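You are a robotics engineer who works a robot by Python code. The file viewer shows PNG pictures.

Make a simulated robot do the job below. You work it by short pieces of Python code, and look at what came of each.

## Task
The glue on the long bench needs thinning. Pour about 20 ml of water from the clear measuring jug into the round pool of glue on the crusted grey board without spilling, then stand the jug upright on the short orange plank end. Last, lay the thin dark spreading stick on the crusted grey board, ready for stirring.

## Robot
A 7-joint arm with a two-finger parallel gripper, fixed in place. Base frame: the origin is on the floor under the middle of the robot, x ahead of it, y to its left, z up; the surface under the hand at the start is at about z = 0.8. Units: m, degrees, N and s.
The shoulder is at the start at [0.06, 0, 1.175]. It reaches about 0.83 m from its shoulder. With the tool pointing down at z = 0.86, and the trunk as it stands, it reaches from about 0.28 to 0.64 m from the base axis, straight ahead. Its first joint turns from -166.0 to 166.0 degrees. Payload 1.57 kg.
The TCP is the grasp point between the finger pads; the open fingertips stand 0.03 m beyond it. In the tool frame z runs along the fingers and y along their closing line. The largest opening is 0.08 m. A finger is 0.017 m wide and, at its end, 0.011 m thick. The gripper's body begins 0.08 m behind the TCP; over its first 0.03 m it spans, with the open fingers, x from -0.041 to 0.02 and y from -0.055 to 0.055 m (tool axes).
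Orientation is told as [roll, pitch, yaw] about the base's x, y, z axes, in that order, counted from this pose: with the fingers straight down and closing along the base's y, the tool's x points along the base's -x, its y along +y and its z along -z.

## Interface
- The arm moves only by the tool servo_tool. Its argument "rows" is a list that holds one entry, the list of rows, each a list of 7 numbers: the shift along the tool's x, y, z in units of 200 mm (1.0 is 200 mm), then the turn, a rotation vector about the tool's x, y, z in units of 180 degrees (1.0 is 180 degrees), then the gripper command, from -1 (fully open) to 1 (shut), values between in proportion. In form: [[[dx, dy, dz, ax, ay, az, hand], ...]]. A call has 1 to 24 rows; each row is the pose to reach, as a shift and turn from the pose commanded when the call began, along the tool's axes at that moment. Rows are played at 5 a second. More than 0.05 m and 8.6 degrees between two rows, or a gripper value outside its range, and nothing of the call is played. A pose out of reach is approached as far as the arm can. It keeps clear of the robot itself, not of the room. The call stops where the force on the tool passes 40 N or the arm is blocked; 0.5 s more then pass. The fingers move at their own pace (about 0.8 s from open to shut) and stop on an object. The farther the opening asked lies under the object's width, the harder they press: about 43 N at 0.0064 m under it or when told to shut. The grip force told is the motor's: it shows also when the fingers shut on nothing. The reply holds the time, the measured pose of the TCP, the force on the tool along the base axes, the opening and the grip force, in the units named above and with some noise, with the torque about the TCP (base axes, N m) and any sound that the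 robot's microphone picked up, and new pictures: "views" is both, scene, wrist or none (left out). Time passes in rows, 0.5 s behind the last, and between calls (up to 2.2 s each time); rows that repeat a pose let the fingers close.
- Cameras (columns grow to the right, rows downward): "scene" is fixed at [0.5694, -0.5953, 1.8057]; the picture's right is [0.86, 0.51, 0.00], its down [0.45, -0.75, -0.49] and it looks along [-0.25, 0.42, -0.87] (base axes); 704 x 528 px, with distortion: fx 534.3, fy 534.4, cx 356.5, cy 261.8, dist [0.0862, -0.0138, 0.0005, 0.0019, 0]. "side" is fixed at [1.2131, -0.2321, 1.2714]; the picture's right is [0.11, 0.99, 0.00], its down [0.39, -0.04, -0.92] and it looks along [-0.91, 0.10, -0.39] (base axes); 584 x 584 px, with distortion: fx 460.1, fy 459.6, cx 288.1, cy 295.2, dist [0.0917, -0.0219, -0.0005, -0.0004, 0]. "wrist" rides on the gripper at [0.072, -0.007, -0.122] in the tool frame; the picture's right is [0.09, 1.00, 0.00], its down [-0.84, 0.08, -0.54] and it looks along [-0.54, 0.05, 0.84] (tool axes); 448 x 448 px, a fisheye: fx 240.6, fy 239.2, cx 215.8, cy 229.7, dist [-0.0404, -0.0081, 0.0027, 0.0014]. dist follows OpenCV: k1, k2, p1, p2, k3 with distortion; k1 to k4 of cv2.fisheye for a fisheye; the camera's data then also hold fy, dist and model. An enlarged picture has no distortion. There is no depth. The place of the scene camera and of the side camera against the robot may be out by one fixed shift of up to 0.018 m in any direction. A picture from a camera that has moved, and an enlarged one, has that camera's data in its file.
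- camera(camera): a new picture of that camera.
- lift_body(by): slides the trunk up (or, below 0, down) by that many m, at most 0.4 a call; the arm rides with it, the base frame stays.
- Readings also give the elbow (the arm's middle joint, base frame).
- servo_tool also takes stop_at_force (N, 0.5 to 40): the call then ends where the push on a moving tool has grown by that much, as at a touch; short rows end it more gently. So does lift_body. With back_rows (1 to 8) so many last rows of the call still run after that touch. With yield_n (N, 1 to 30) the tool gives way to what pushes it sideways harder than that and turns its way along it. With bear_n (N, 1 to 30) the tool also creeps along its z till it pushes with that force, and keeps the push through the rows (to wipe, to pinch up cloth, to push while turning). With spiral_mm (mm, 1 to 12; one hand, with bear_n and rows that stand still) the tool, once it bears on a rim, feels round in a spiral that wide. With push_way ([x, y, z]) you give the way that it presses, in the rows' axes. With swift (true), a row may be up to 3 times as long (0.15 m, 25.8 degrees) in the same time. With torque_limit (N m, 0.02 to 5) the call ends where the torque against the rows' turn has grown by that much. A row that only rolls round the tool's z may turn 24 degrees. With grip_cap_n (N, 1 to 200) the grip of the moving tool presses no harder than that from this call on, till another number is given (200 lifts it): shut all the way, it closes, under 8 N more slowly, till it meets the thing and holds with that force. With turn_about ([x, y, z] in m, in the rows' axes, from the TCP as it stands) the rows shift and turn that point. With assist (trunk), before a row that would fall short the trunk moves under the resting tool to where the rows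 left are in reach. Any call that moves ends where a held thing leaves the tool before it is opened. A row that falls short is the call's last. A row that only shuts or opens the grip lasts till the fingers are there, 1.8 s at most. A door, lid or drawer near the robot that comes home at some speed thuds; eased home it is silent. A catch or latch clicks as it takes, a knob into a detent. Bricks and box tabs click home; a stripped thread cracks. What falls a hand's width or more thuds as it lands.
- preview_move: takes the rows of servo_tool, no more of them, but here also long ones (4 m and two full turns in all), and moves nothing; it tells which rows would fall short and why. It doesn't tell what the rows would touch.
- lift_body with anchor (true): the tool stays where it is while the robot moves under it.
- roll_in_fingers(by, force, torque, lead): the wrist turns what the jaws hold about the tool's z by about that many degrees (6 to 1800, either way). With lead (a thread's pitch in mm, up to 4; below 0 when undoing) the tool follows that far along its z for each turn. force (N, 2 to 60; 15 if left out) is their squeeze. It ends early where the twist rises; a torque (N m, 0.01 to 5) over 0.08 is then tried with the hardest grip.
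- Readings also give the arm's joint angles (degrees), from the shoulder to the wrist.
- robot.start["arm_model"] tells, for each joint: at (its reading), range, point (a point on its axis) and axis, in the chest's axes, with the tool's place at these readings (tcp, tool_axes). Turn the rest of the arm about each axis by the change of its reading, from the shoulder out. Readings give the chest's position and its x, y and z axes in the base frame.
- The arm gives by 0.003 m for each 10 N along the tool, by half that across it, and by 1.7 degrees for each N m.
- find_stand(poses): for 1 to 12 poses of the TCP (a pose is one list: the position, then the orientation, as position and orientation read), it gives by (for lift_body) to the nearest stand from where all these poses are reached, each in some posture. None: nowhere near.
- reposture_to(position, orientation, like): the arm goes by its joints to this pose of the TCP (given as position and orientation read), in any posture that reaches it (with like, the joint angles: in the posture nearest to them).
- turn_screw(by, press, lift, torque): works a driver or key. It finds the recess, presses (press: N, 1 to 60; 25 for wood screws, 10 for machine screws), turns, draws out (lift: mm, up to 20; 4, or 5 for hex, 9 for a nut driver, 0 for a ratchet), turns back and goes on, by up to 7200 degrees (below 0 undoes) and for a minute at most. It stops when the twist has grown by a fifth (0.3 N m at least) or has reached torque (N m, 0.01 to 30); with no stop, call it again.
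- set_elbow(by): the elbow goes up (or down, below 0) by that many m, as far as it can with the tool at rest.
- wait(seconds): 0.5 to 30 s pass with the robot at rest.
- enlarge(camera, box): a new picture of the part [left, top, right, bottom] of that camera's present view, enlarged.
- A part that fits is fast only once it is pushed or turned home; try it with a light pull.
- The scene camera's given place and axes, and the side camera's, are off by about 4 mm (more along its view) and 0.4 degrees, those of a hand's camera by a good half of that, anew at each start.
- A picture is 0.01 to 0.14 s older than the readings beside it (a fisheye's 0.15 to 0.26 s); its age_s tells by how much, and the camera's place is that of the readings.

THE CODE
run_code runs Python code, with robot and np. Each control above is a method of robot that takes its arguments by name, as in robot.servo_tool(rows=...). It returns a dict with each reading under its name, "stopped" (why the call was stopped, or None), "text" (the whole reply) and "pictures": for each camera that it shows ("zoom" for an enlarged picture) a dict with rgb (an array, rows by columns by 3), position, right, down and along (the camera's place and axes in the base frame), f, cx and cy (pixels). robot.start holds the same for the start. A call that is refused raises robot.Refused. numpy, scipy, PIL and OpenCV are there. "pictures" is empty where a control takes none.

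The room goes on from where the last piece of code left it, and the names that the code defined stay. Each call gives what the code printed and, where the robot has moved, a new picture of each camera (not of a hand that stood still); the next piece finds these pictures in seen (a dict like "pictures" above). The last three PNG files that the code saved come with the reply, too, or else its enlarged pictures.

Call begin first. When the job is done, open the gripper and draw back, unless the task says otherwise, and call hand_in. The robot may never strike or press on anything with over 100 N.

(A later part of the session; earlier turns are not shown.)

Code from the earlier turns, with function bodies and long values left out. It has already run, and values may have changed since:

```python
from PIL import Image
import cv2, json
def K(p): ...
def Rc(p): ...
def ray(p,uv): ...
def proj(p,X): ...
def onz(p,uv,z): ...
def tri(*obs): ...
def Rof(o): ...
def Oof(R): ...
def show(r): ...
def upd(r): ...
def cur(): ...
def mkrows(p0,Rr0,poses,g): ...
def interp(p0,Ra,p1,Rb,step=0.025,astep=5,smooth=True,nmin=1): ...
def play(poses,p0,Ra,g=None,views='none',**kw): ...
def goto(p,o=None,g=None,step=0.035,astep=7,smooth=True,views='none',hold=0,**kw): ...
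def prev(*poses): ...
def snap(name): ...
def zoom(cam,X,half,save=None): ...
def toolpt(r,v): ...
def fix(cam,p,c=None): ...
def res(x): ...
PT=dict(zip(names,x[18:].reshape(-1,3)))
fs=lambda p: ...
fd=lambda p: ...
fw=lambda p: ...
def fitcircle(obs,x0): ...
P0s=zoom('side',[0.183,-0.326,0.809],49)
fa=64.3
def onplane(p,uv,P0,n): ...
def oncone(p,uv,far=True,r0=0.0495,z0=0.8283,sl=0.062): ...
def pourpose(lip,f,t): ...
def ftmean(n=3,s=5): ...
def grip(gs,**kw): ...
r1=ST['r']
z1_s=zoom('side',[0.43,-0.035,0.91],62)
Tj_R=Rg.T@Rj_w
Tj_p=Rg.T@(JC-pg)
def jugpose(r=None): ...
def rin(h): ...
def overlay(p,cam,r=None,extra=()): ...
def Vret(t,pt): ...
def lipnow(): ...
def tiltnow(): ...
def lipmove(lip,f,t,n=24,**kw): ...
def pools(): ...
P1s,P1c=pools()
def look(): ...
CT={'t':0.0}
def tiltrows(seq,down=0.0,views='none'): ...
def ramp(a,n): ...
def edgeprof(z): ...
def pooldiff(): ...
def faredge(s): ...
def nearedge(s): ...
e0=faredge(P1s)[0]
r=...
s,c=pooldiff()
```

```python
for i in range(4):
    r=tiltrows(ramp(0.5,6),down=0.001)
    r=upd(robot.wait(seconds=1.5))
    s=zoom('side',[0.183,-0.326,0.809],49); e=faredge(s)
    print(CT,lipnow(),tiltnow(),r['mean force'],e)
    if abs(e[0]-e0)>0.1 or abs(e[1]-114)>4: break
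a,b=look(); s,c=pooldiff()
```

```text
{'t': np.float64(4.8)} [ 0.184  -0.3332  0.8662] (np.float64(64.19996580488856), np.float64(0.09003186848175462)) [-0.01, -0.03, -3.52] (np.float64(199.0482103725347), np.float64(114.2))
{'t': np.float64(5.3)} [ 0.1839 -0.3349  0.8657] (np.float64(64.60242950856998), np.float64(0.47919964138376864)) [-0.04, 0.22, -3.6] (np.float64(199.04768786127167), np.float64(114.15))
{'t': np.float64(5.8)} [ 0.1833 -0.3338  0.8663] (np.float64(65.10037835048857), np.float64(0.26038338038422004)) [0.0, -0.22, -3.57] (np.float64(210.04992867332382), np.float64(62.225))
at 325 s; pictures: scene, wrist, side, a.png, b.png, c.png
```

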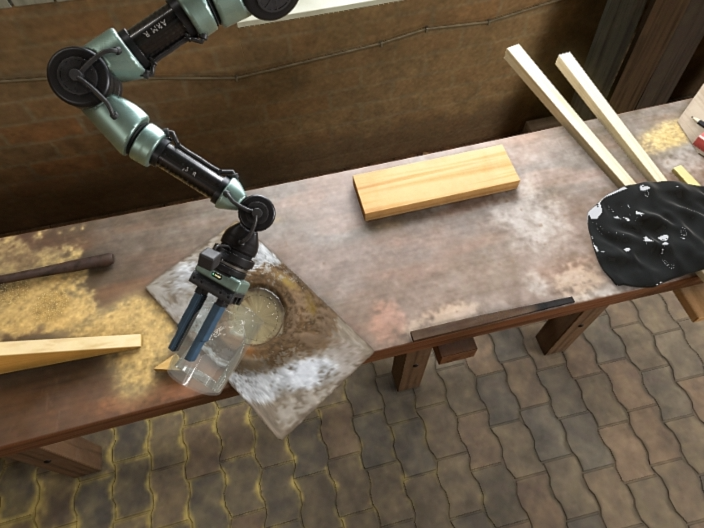

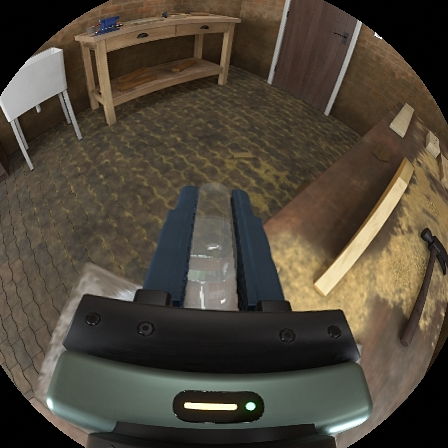

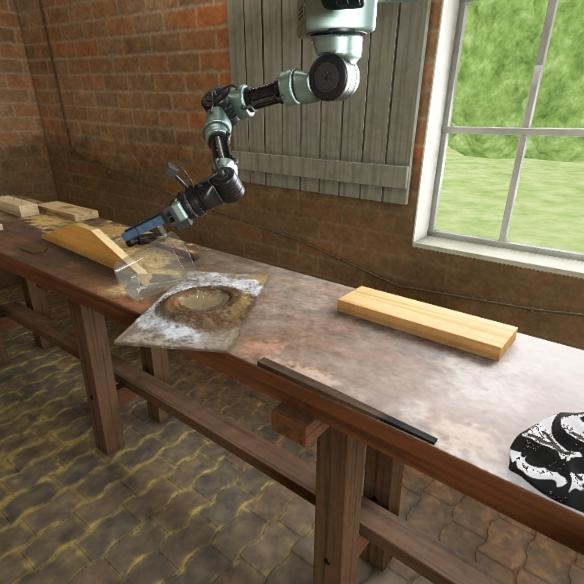

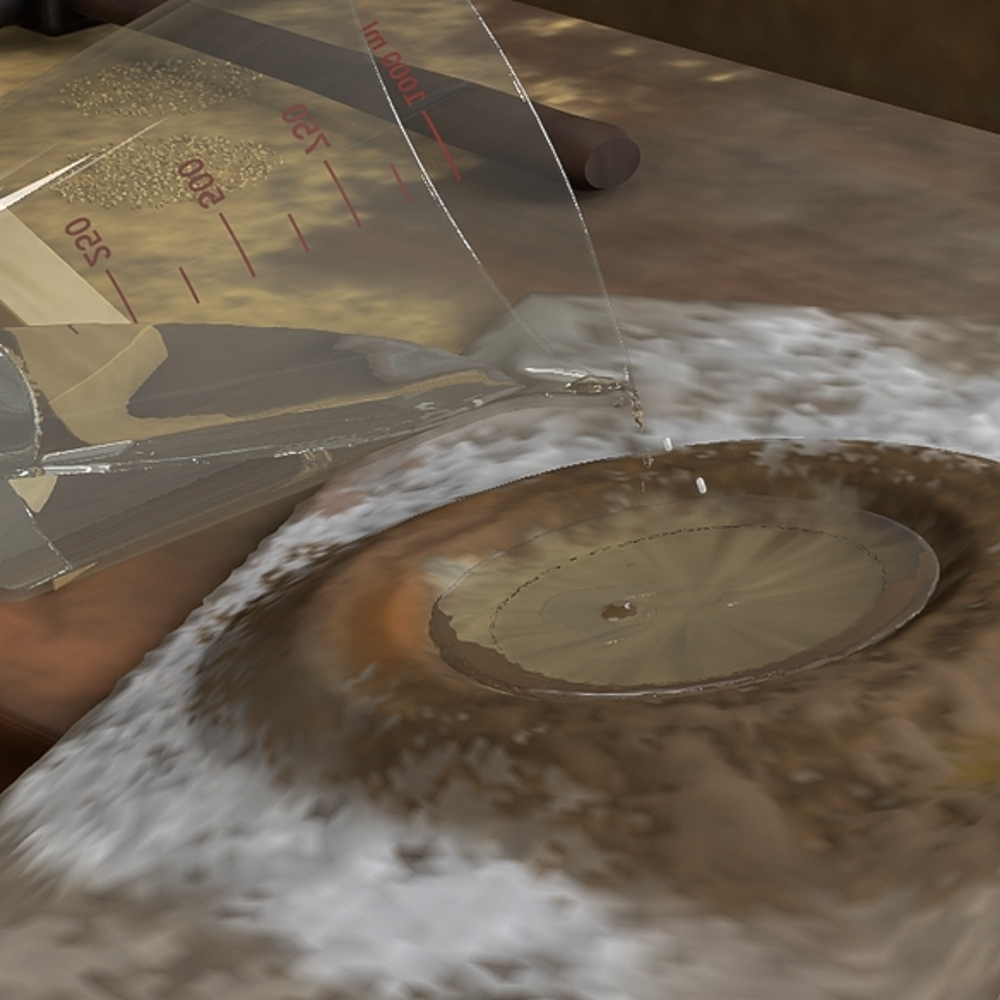

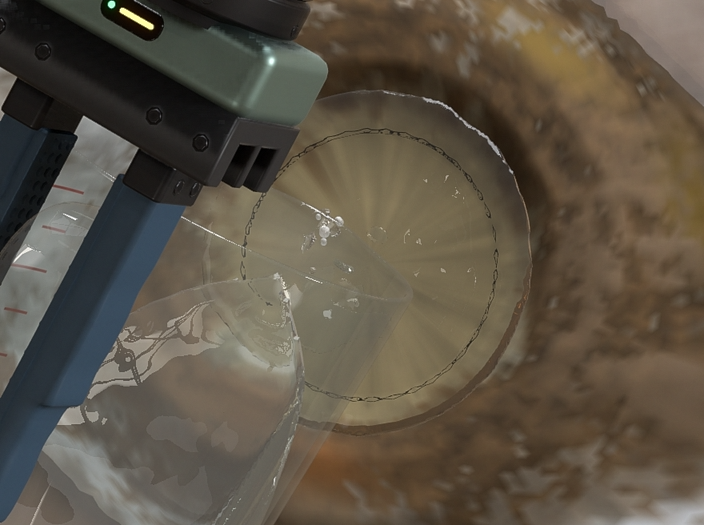

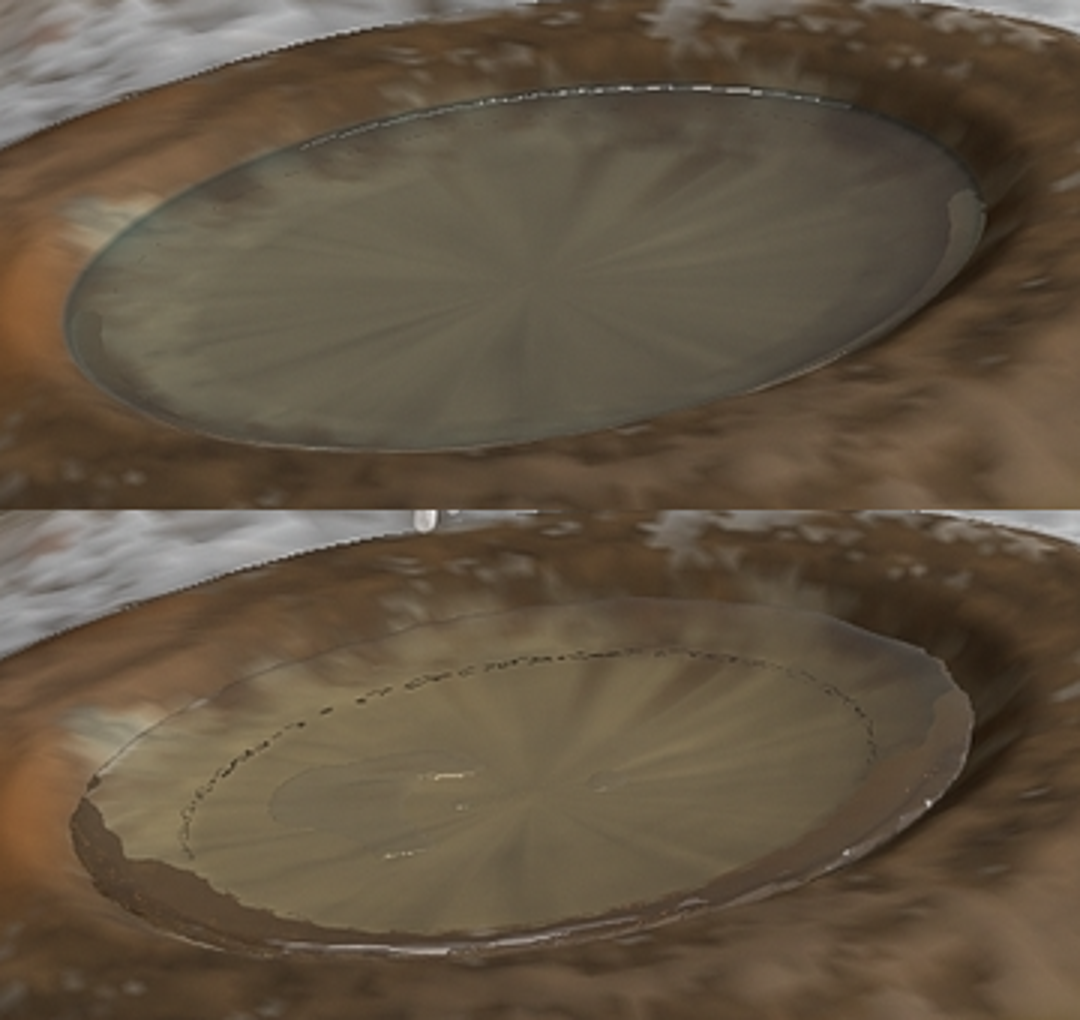

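```python
r=tiltrows(ramp(-2.0,6))
print(CT,lipnow(),tiltnow(),r['text'])
r=upd(robot.wait(seconds=2))
w=ftmean(3,30)
print('poured ml',(w[2]+3.545)/9.81*1000)
a,b=look(); s,c=pooldiff()
```

```text
{'t': np.float64(3.8)} [ 0.184  -0.3329  0.8648] (np.float64(63.201444521394684), np.float64(0.407046908806434)) clock: 329.5
position: [0.187, -0.4602, 0.9856]
orientation: [0.5, 63.0, 90.3]
ft_force: [0.7, -0.6, -3.7]
wrist_torque: [-0.06, 0.01, -0.01]
finger_gap: 0.022
gripper_force: 43.3
joint angles: [122.1, 81.5, -126.9, 118.9, -0.7, -83.5, -63.6]
elbow: [-0.0767, -0.2614, 1.2378]
joints allow a turn about the tool's z of: [300.0, -140.0]
trunk travel left (down, up): [-0.673, 0.317]
chest position: [0.0002, 0.0001, 1.2978]
chest axes: [[1.0, 0.0, -0.0002], [0.0, 1.0, 0.0003], [0.0002, -0.0003, 1.0]]
[-3.44 -3.44 -3.47] mean [-0.0033  0.0167 -3.45  ]
poured ml 9.683995922528052
at 422 s; pictures: scene, wrist, side, a.png, b.png, c.png
```

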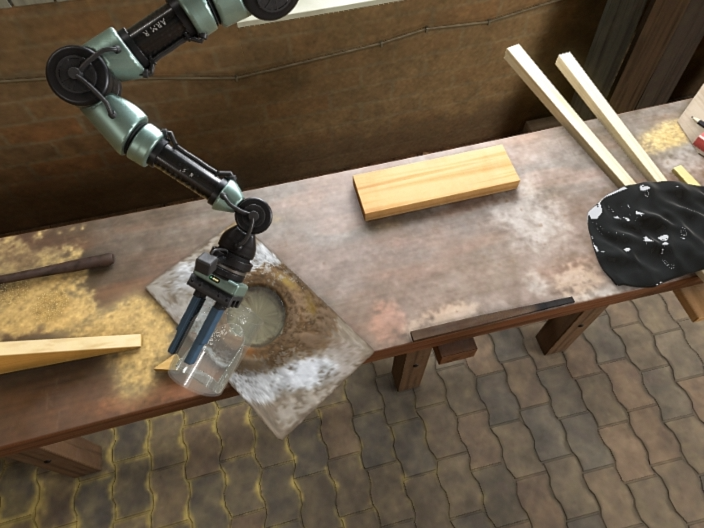

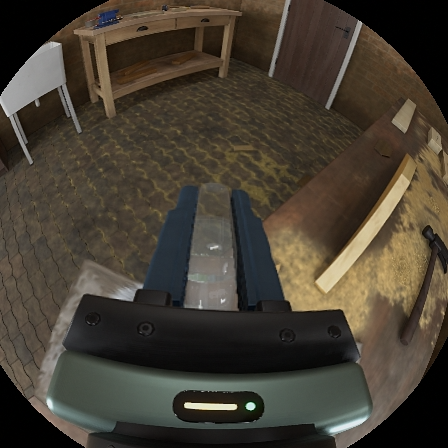

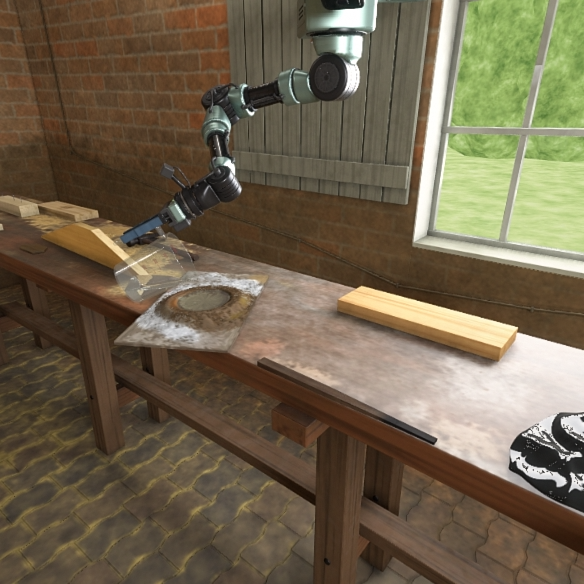

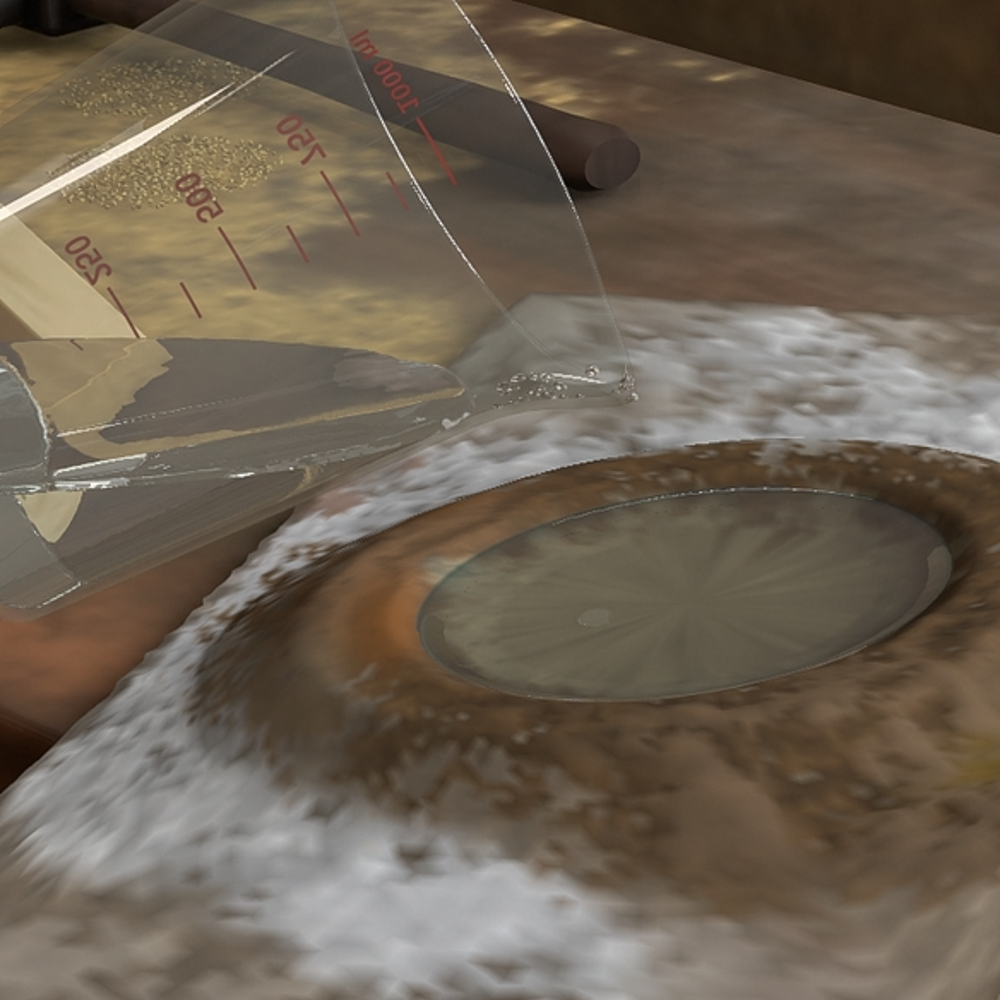

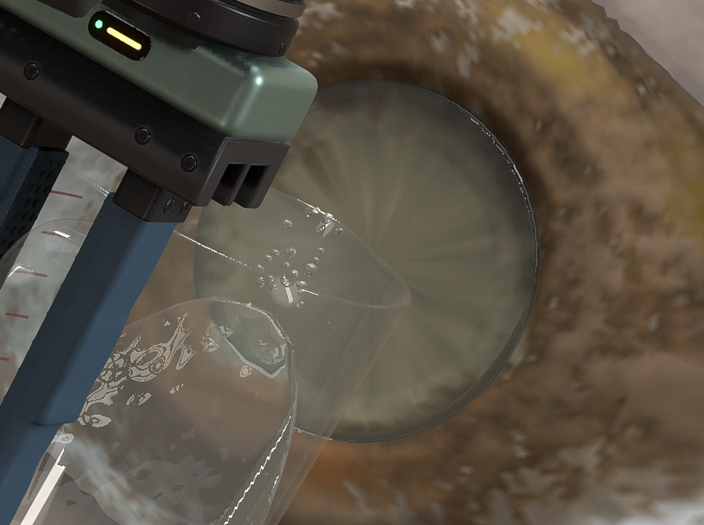

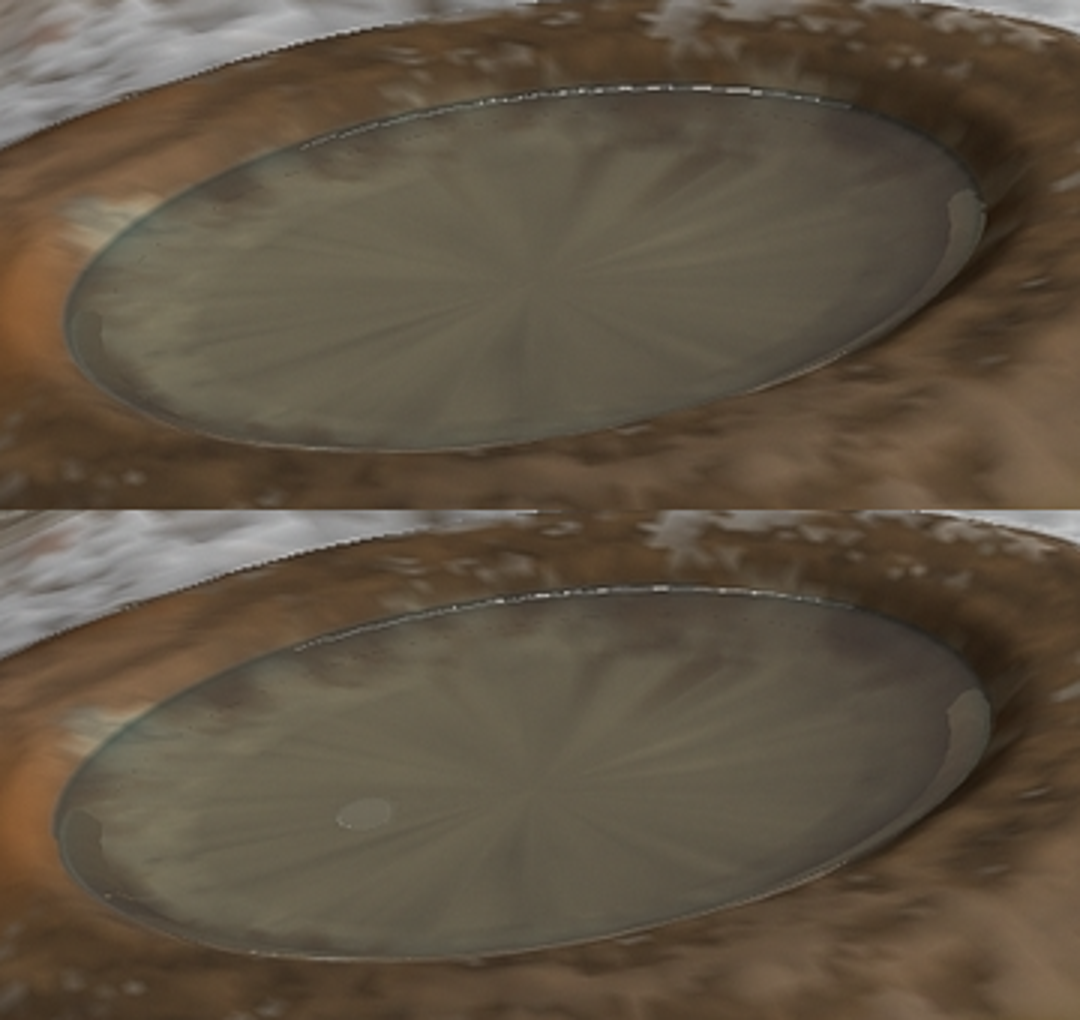

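```python
print('edge',faredge(s)[0]-e0)
s1=s;c1=c
r=tiltrows(ramp(1.5,10))   # to 5.3, below the threshold
r=upd(robot.wait(seconds=2))
t0=r['clock']
r=tiltrows(ramp(1.2,7)+[1.2]*5); print(CT,tiltnow(),r['clock']-t0)
am=zoom('side',[0.184,-0.365,0.848],49)
r=tiltrows([0]*5+ramp(-2.2,6)); print(CT,tiltnow(),r['clock']-t0)
r=upd(robot.wait(seconds=4))
w=ftmean(3,30)
print('poured ml',(w[2]+3.545)/9.81*1000)
a,b=look(); s,c=pooldiff(); print('edge',faredge(s)[0]-e0)
Image.fromarray(am['rgb']).save('b.png')
```

```text
edge -3.0562099833642264
{'t': np.float64(6.5)} (np.float64(65.90003973688152), np.float64(0.17358621528331336)) 2.3999999999999773
{'t': np.float64(4.3)} (np.float64(63.39996494606415), np.float64(0.13450316409203594)) 5.699999999999989
[-3.39 -3.38 -3.39] mean [ 0.0067  0.0033 -3.3867]
poured ml 16.139993204213372
edge -4.338753959118293
at 526 s; pictures: scene, wrist, side, a.png, c.png, b.png
```

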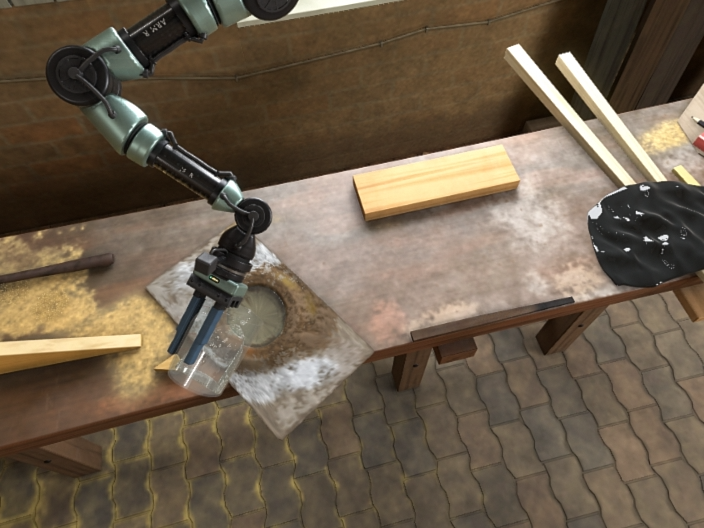

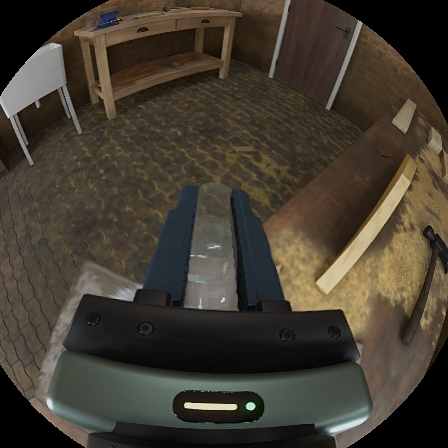

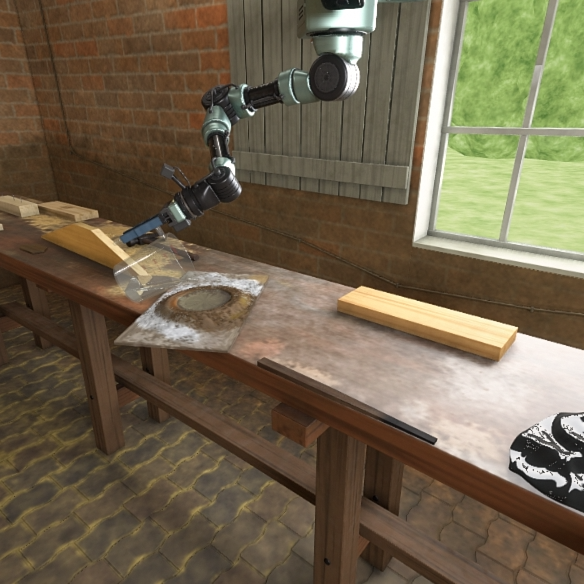

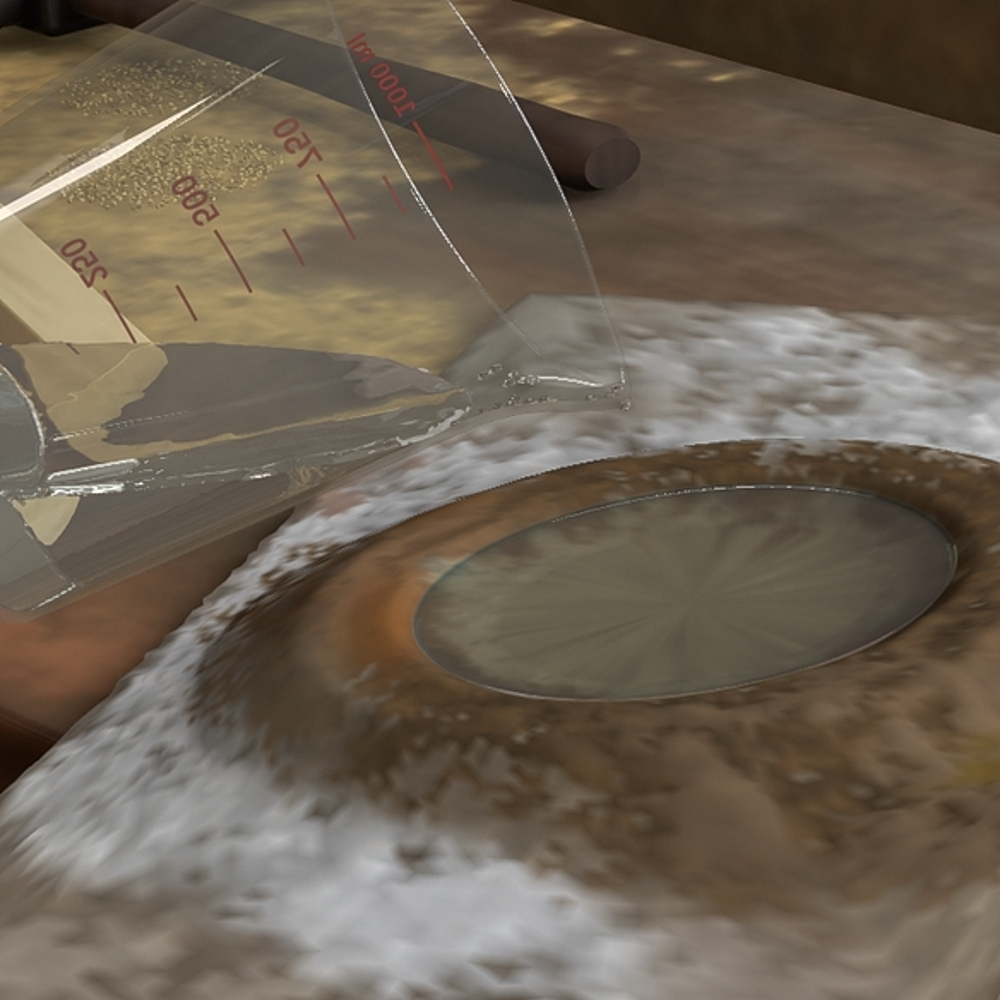

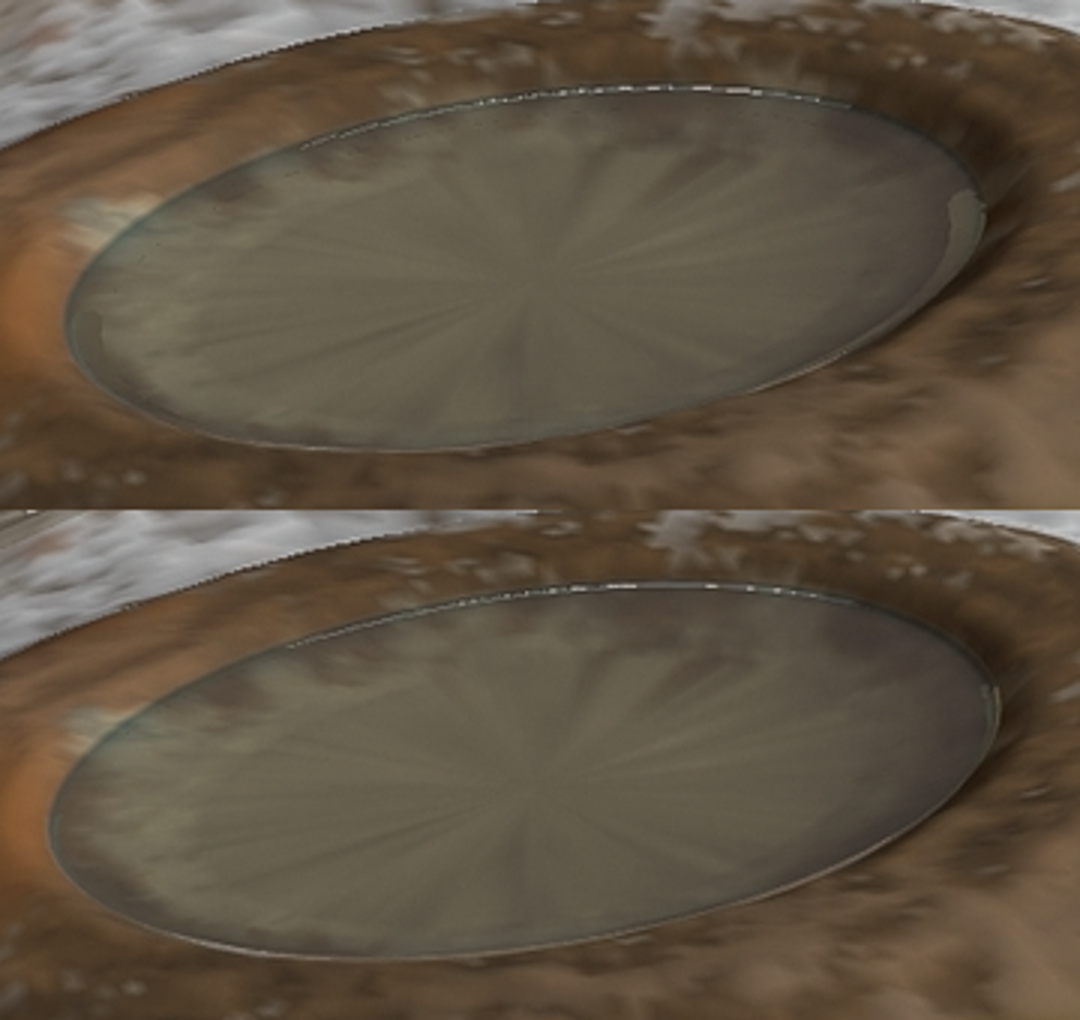

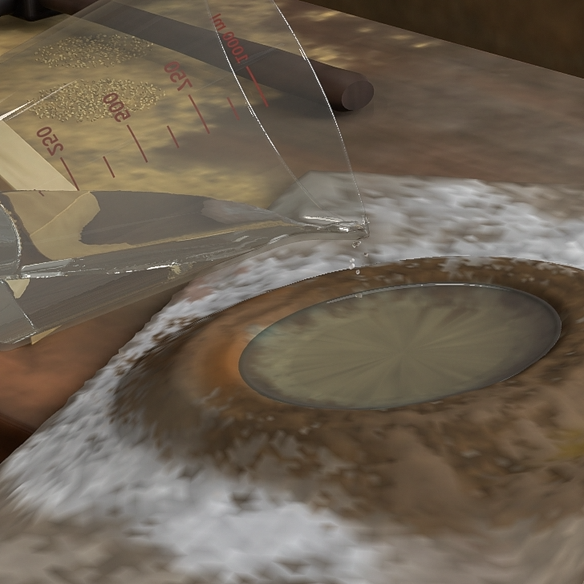

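```python
s2=s;c2=c
r=tiltrows(ramp(1.4,10))   # to 5.7, below the threshold
r=upd(robot.wait(seconds=2))
t0=r['clock']
r=tiltrows(ramp(1.2,7)+[1.2]*5); print(CT,tiltnow(),r['clock']-t0)
am=zoom('side',[0.184,-0.365,0.848],49)
r=tiltrows([0]*3+ramp(-2.2,6)); print(CT,tiltnow(),r['clock']-t0)
r=upd(robot.wait(seconds=4))
w=ftmean(4,30)
print('poured ml',(w[2]+3.545)/9.81*1000)
a,b=look(); s,c=pooldiff(); print('edge',faredge(s)[0]-e0)
Image.fromarray(am['rgb']).save('b.png')
```

```text
{'t': np.float64(6.8999999999999995)} (np.float64(66.4018045836209), np.float64(0.41446508307971963)) 2.400000000000091
{'t': np.float64(4.699999999999999)} (np.float64(64.09996571049085), np.float64(0.08995576918182147)) 5.0
[-3.36 -3.31 -3.35 -3.36] mean [ 0.0025  0.02   -3.345 ]
poured ml 20.38735983690114
edge -5.848110405500762
at 660 s; pictures: scene, wrist, side, a.png, c.png, b.png
```

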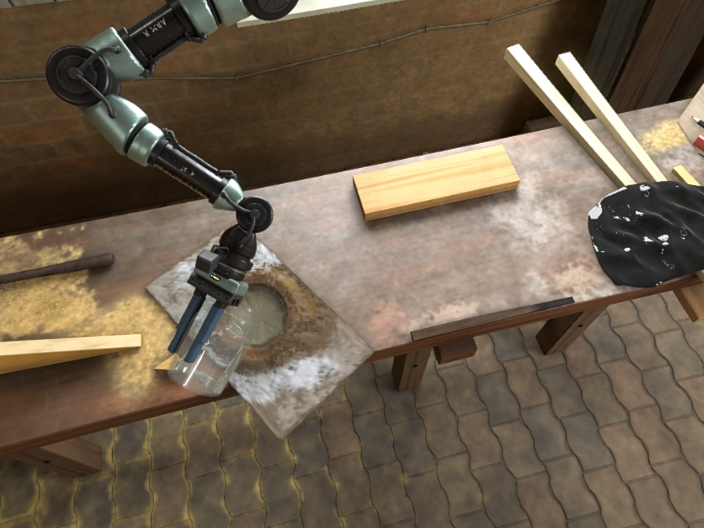

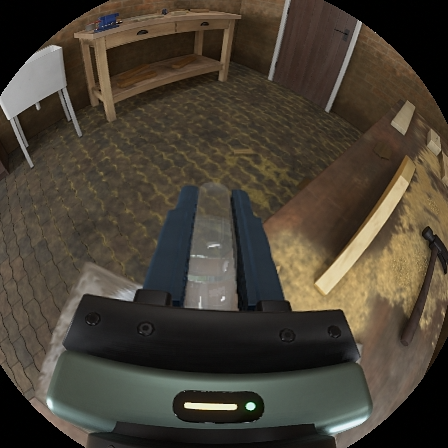

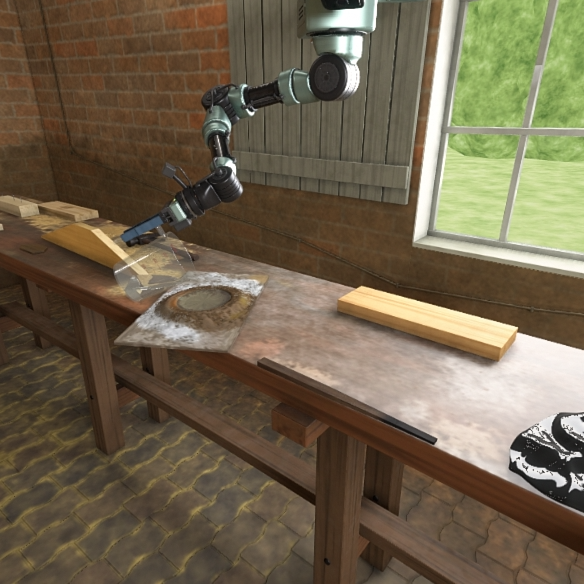

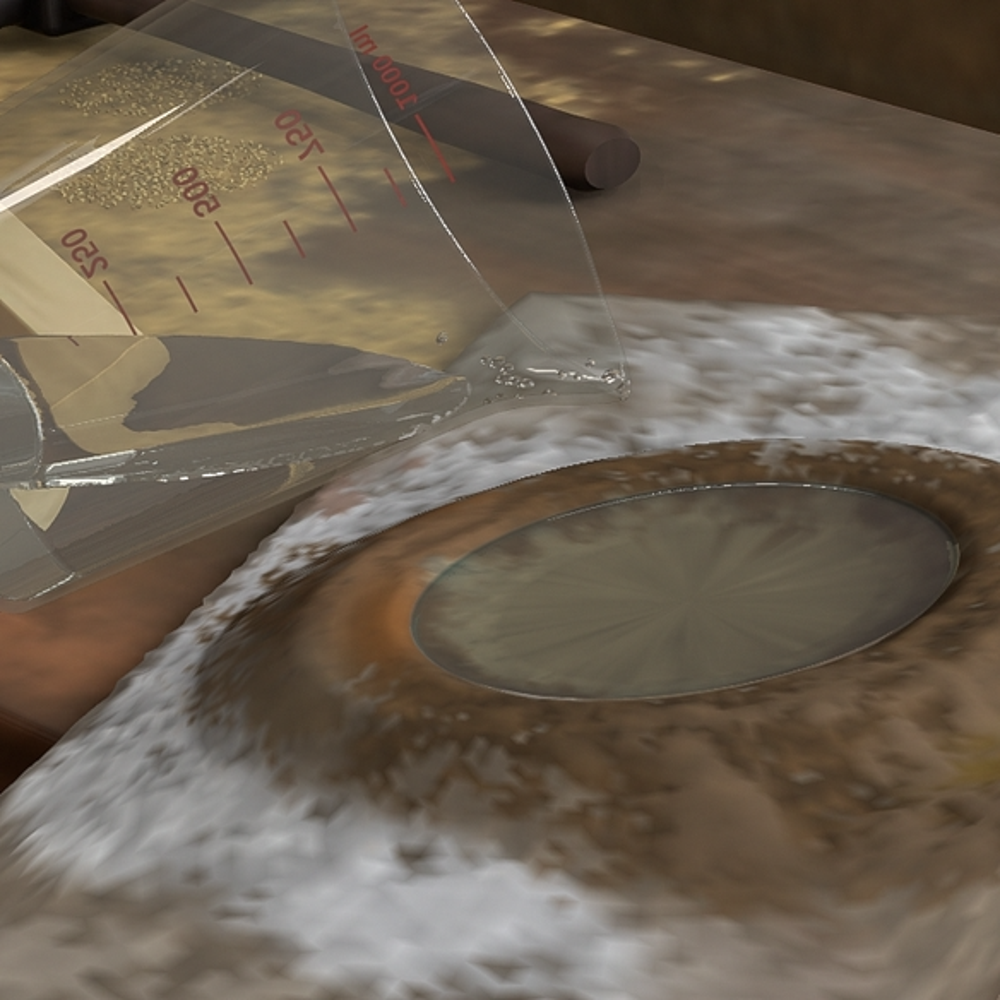

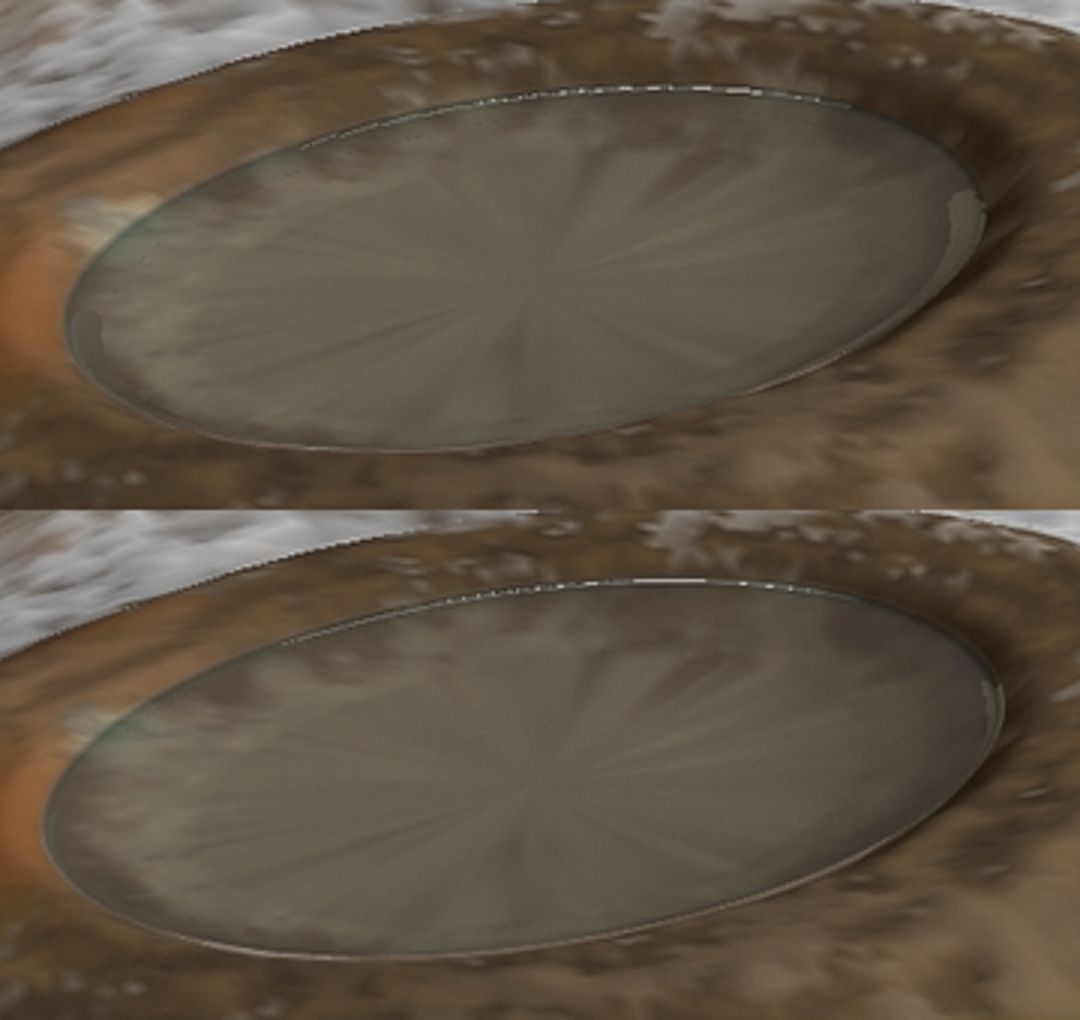

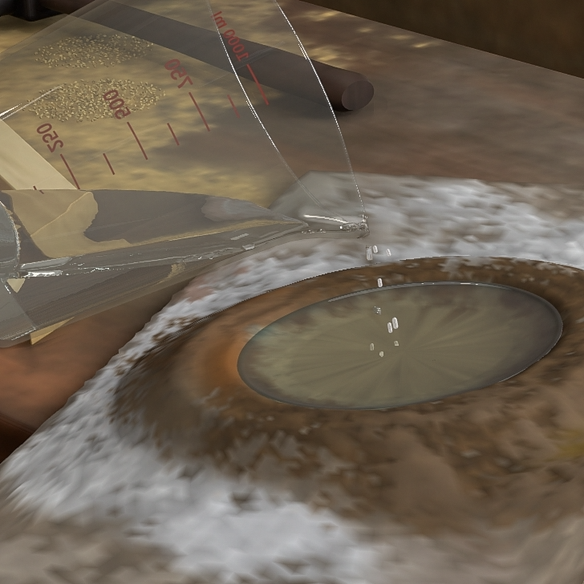

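```python
s3=s;c3=c
r=lipmove([0.184,-0.333,0.895],90,54,n=20); show(r)
r=lipmove([0.184,-0.335,0.95],90,40,n=20); show(r)
r=lipmove([0.184,-0.335,0.995],90,25,n=20); show(r)
r=upd(robot.wait(seconds=2))
r=lipmove([0.33,-0.20,1.03],78,8); show(r)
r=lipmove([0.466,0.047,1.03],fa,0); show(r)
r=goto(r1['position'],r1['orientation'],step=0.005)
r=upd(robot.wait(seconds=10)); show(r); r2=r
w=ftmean(3,30)
z2_s=zoom('side',[0.43,-0.035,0.91],62)
Image.fromarray(np.hstack([z1_s['rgb'][200:500,190:490],z2_s['rgb'][200:500,190:490]])).resize((1500,750),Image.BICUBIC).save('a.png')
s4,c4=pools()
Image.fromarray(c4['rgb']).save('b.png')
zb2=robot.enlarge(camera='scene',box=[135,210,385,445])['pictures']['zoom']
Image.fromarray(zb2['rgb']).save('c.png')
```

```text
{'stopped': None, 'clock': 664.3, 'position': [0.188, -0.4772, 0.9928], 'orientation': [0.3, 54.3, 90.1], 'ft_force': [-0.2, -0.6, -2.9], 'wrist_torque': [-0.07, 0.0, 0.02], 'finger_gap': 0.022, 'gripper_force': 42.6, 'joint angles': [122.8, 85.7, -120.7, 116.9, 14.0, -75.8, -69.7], 'elbow': [-0.0809, -0.2658, 1.2572], 'chest position': [0.0001, 0.0001, 1.2978]}
{'stopped': None, 'clock': 668.8, 'position': [0.186, -0.5, 1.0113], 'orientation': [0.0, 40.0, 89.8], 'ft_force': [0.0, 0.7, -2.4], 'wrist_torque': [-0.18, 0.01, 0.0], 'finger_gap': 0.022, 'gripper_force': 42.9, 'joint angles': [122.8, 92.2, -112.4, 110.1, 40.7, -66.0, -84.2], 'elbow': [-0.0775, -0.2669, 1.2976], 'chest position': [0.0001, 0.0001, 1.2978]}
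{'stopped': None, 'clock': 673.1, 'position': [0.1881, -0.5073, 1.0101], 'orientation': [-0.3, 24.7, 90.1], 'ft_force': [0.1, -0.2, -3.5], 'wrist_torque': [-0.23, -0.01, -0.02], 'finger_gap': 0.022, 'gripper_force': 42.8, 'joint angles': [120.0, 93.4, -107.6, 97.5, 66.0, -63.9, -103.7], 'elbow': [-0.0636, -0.2721, 1.3077], 'chest position': [0.0001, 0.0001, 1.2978]}
{'stopped': None, 'clock': 680.2, 'position': [0.2949, -0.3704, 0.996], 'orientation': [0.1, 8.2, 78.0], 'ft_force': [0.1, -0.5, -3.4], 'wrist_torque': [-0.25, 0.04, 0.02], 'finger_gap': 0.022, 'gripper_force': 42.9, 'joint angles': [105.1, 88.4, -102.9, 102.0, 77.6, -79.3, -78.9], 'elbow': [0.0125, -0.2966, 1.2869], 'chest position': [0.0007, -0.0, 1.2994]}
{'stopped': None, 'clock': 685.4, 'position': [0.3975, -0.1042, 0.9734], 'orientation': [-0.1, -0.2, 64.7], 'ft_force': [0.4, 0.1, -3.9], 'wrist_torque': [-0.29, 0.12, -0.02], 'finger_gap': 0.022, 'gripper_force': 42.0, 'joint angles': [77.2, 79.5, -101.6, 117.0, 75.4, -84.3, -23.1], 'elbow': [0.1544, -0.2797, 1.2342], 'chest position': [0.0003, -0.0002, 1.2944]}
{'stopped': None, 'clock': 698.6, 'position': [0.3969, -0.1012, 0.9256], 'orientation': [-0.3, -0.8, 64.2], 'ft_force': [0.0, 0.3, -3.4], 'wrist_torque': [-0.27, 0.14, 0.01], 'finger_gap': 0.022, 'gripper_force': 42.3, 'joint angles': [77.1, 75.0, -107.1, 113.7, 69.1, -80.2, -23.6], 'elbow': [0.1549, -0.2728, 1.2081], 'chest position': [0.0002, -0.0002, 1.2944]}
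[-3.34 -3.36 -3.32] mean [-0.0167 -0.0167 -3.34  ]
at 789 s; pictures: scene, wrist, side, a.png, b.png, c.png
```

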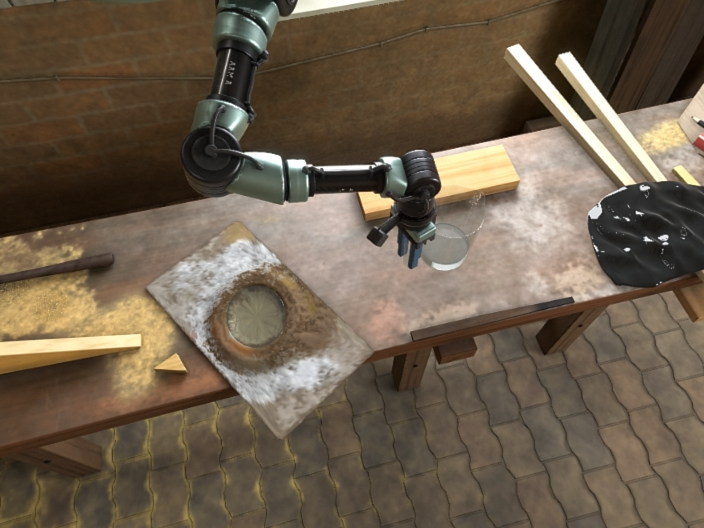

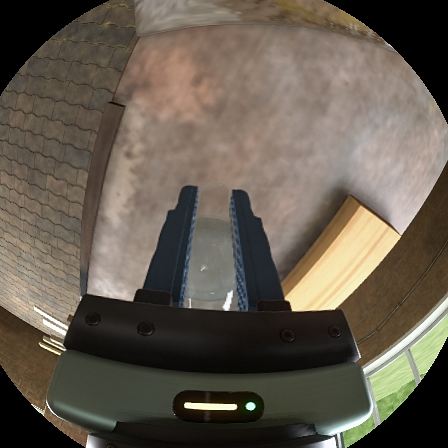

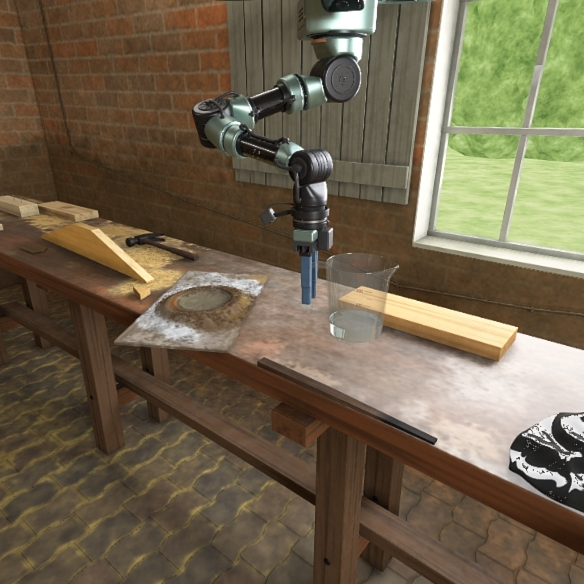

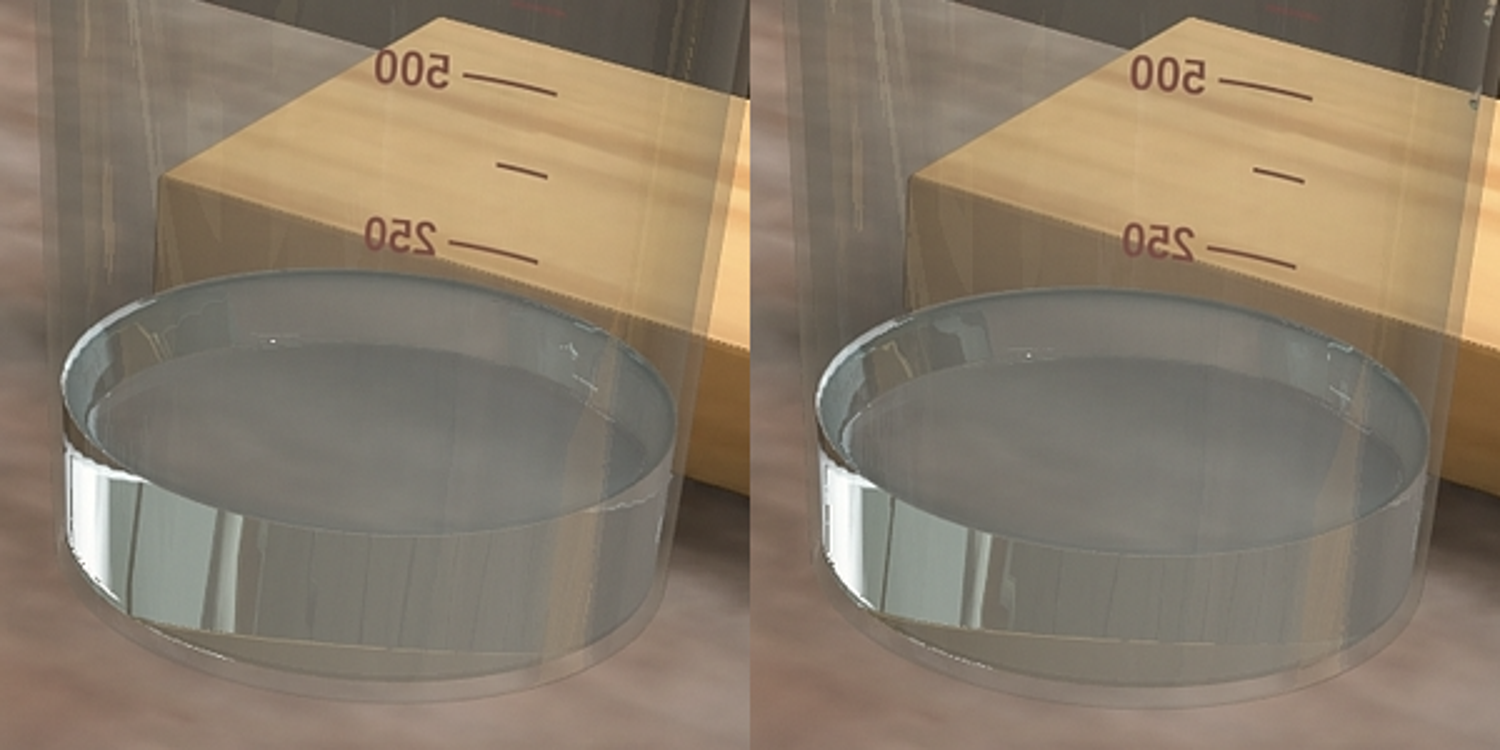

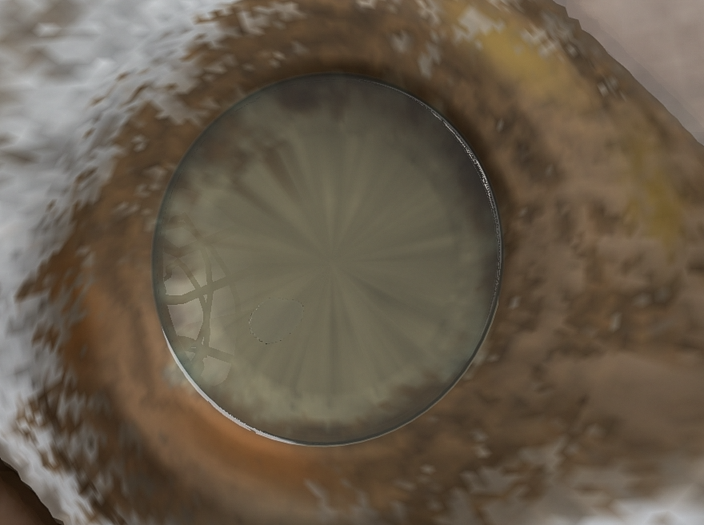

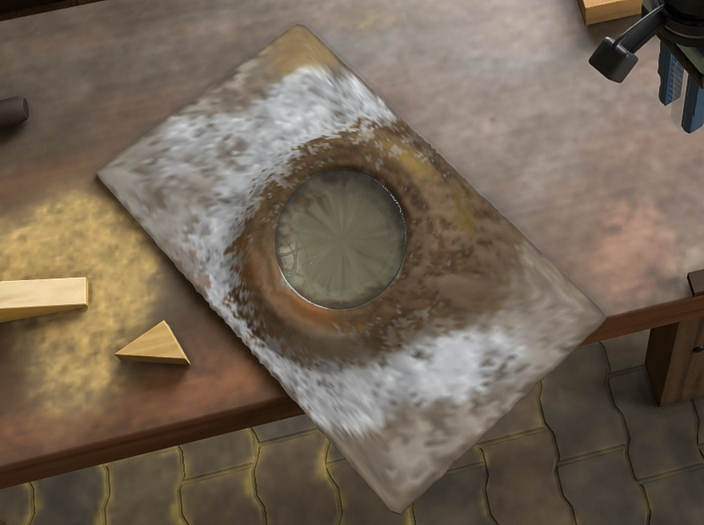

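```python
PLC=np.mean([PT[k] for k in('plA','plB','plC','plD')],0); print(PLC)
ax=(PT['plA']+PT['plB']-PT['plC']-PT['plD']); ax[2]=0; ax/=np.linalg.norm(ax); pa=np.degrees(np.arctan2(ax[1],ax[0])); print(pa)
def jugtarget(c,f):
    a=np.radians(f); Rj=np.array([[np.cos(a),-np.sin(a),0],[np.sin(a),np.cos(a),0],[0,0,1]]); R=Rj@Tj_R.T; return np.array(c)-R@Tj_p,R
T1=jugtarget([0.4385,-0.0166,0.88],fa); T2=jugtarget(PLC+0.01*ax+[0,0,0.055],pa); T3=jugtarget(PLC+0.01*ax+[0,0,0.018],pa); T4=jugtarget(PLC+0.01*ax,pa)
pv=prev(T1,T2,T3,T4)
if 'every row' in pv['text']:
    r=goto(*T1,step=0.006); r=goto(*T2,step=0.0135); r=goto(*T3,step=0.005); r=upd(robot.wait(seconds=1)); show(r)
    o,R=jugpose(); print(o,tiltnow())
    hs=zoom('side',o+[0,0,0.04],62); hc=zoom('scene',o+[0,0,0.03],56); hw=robot.enlarge(camera='wrist',box=[100,80,330,310])['pictures']['zoom']
    ex=[PT['plD']+(PT['plA']-PT['plD'])*t for t in np.linspace(0,1,21)]+[PT['plC']+(PT['plB']-PT['plC'])*t for t in np.linspace(0,1,21)]
    Image.fromarray(overlay(hs,'side',extra=ex)).save('a.png');Image.fromarray(overlay(hc,'scene',extra=ex)).save('b.png');Image.fromarray(overlay(hw,'wrist',extra=ex)).resize((896,896)).save('c.png')
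```

```text
[0.3395 0.155  0.8255]
45.126486727514674
every row is in reach
{'stopped': None, 'clock': 801.2, 'position': [0.2827, 0.092, 0.9324], 'orientation': [-0.4, 0.2, 44.8], 'ft_force': [0.0, -0.4, -4.2], 'wrist_torque': [-0.2, 0.26, 0.0], 'finger_gap': 0.022, 'gripper_force': 42.9, 'joint angles': [55.9, 64.3, -113.4, 136.9, 55.7, -94.4, 40.3], 'elbow': [0.2325, -0.2037, 1.1536], 'chest position': [0.0009, 0.0005, 1.2936]}
[0.3465 0.1591 0.8434] (np.float64(0.4003496656921823), np.float64(-0.19930034912279568))
at 801 s; pictures: scene, wrist, side, a.png, b.png, c.png
```

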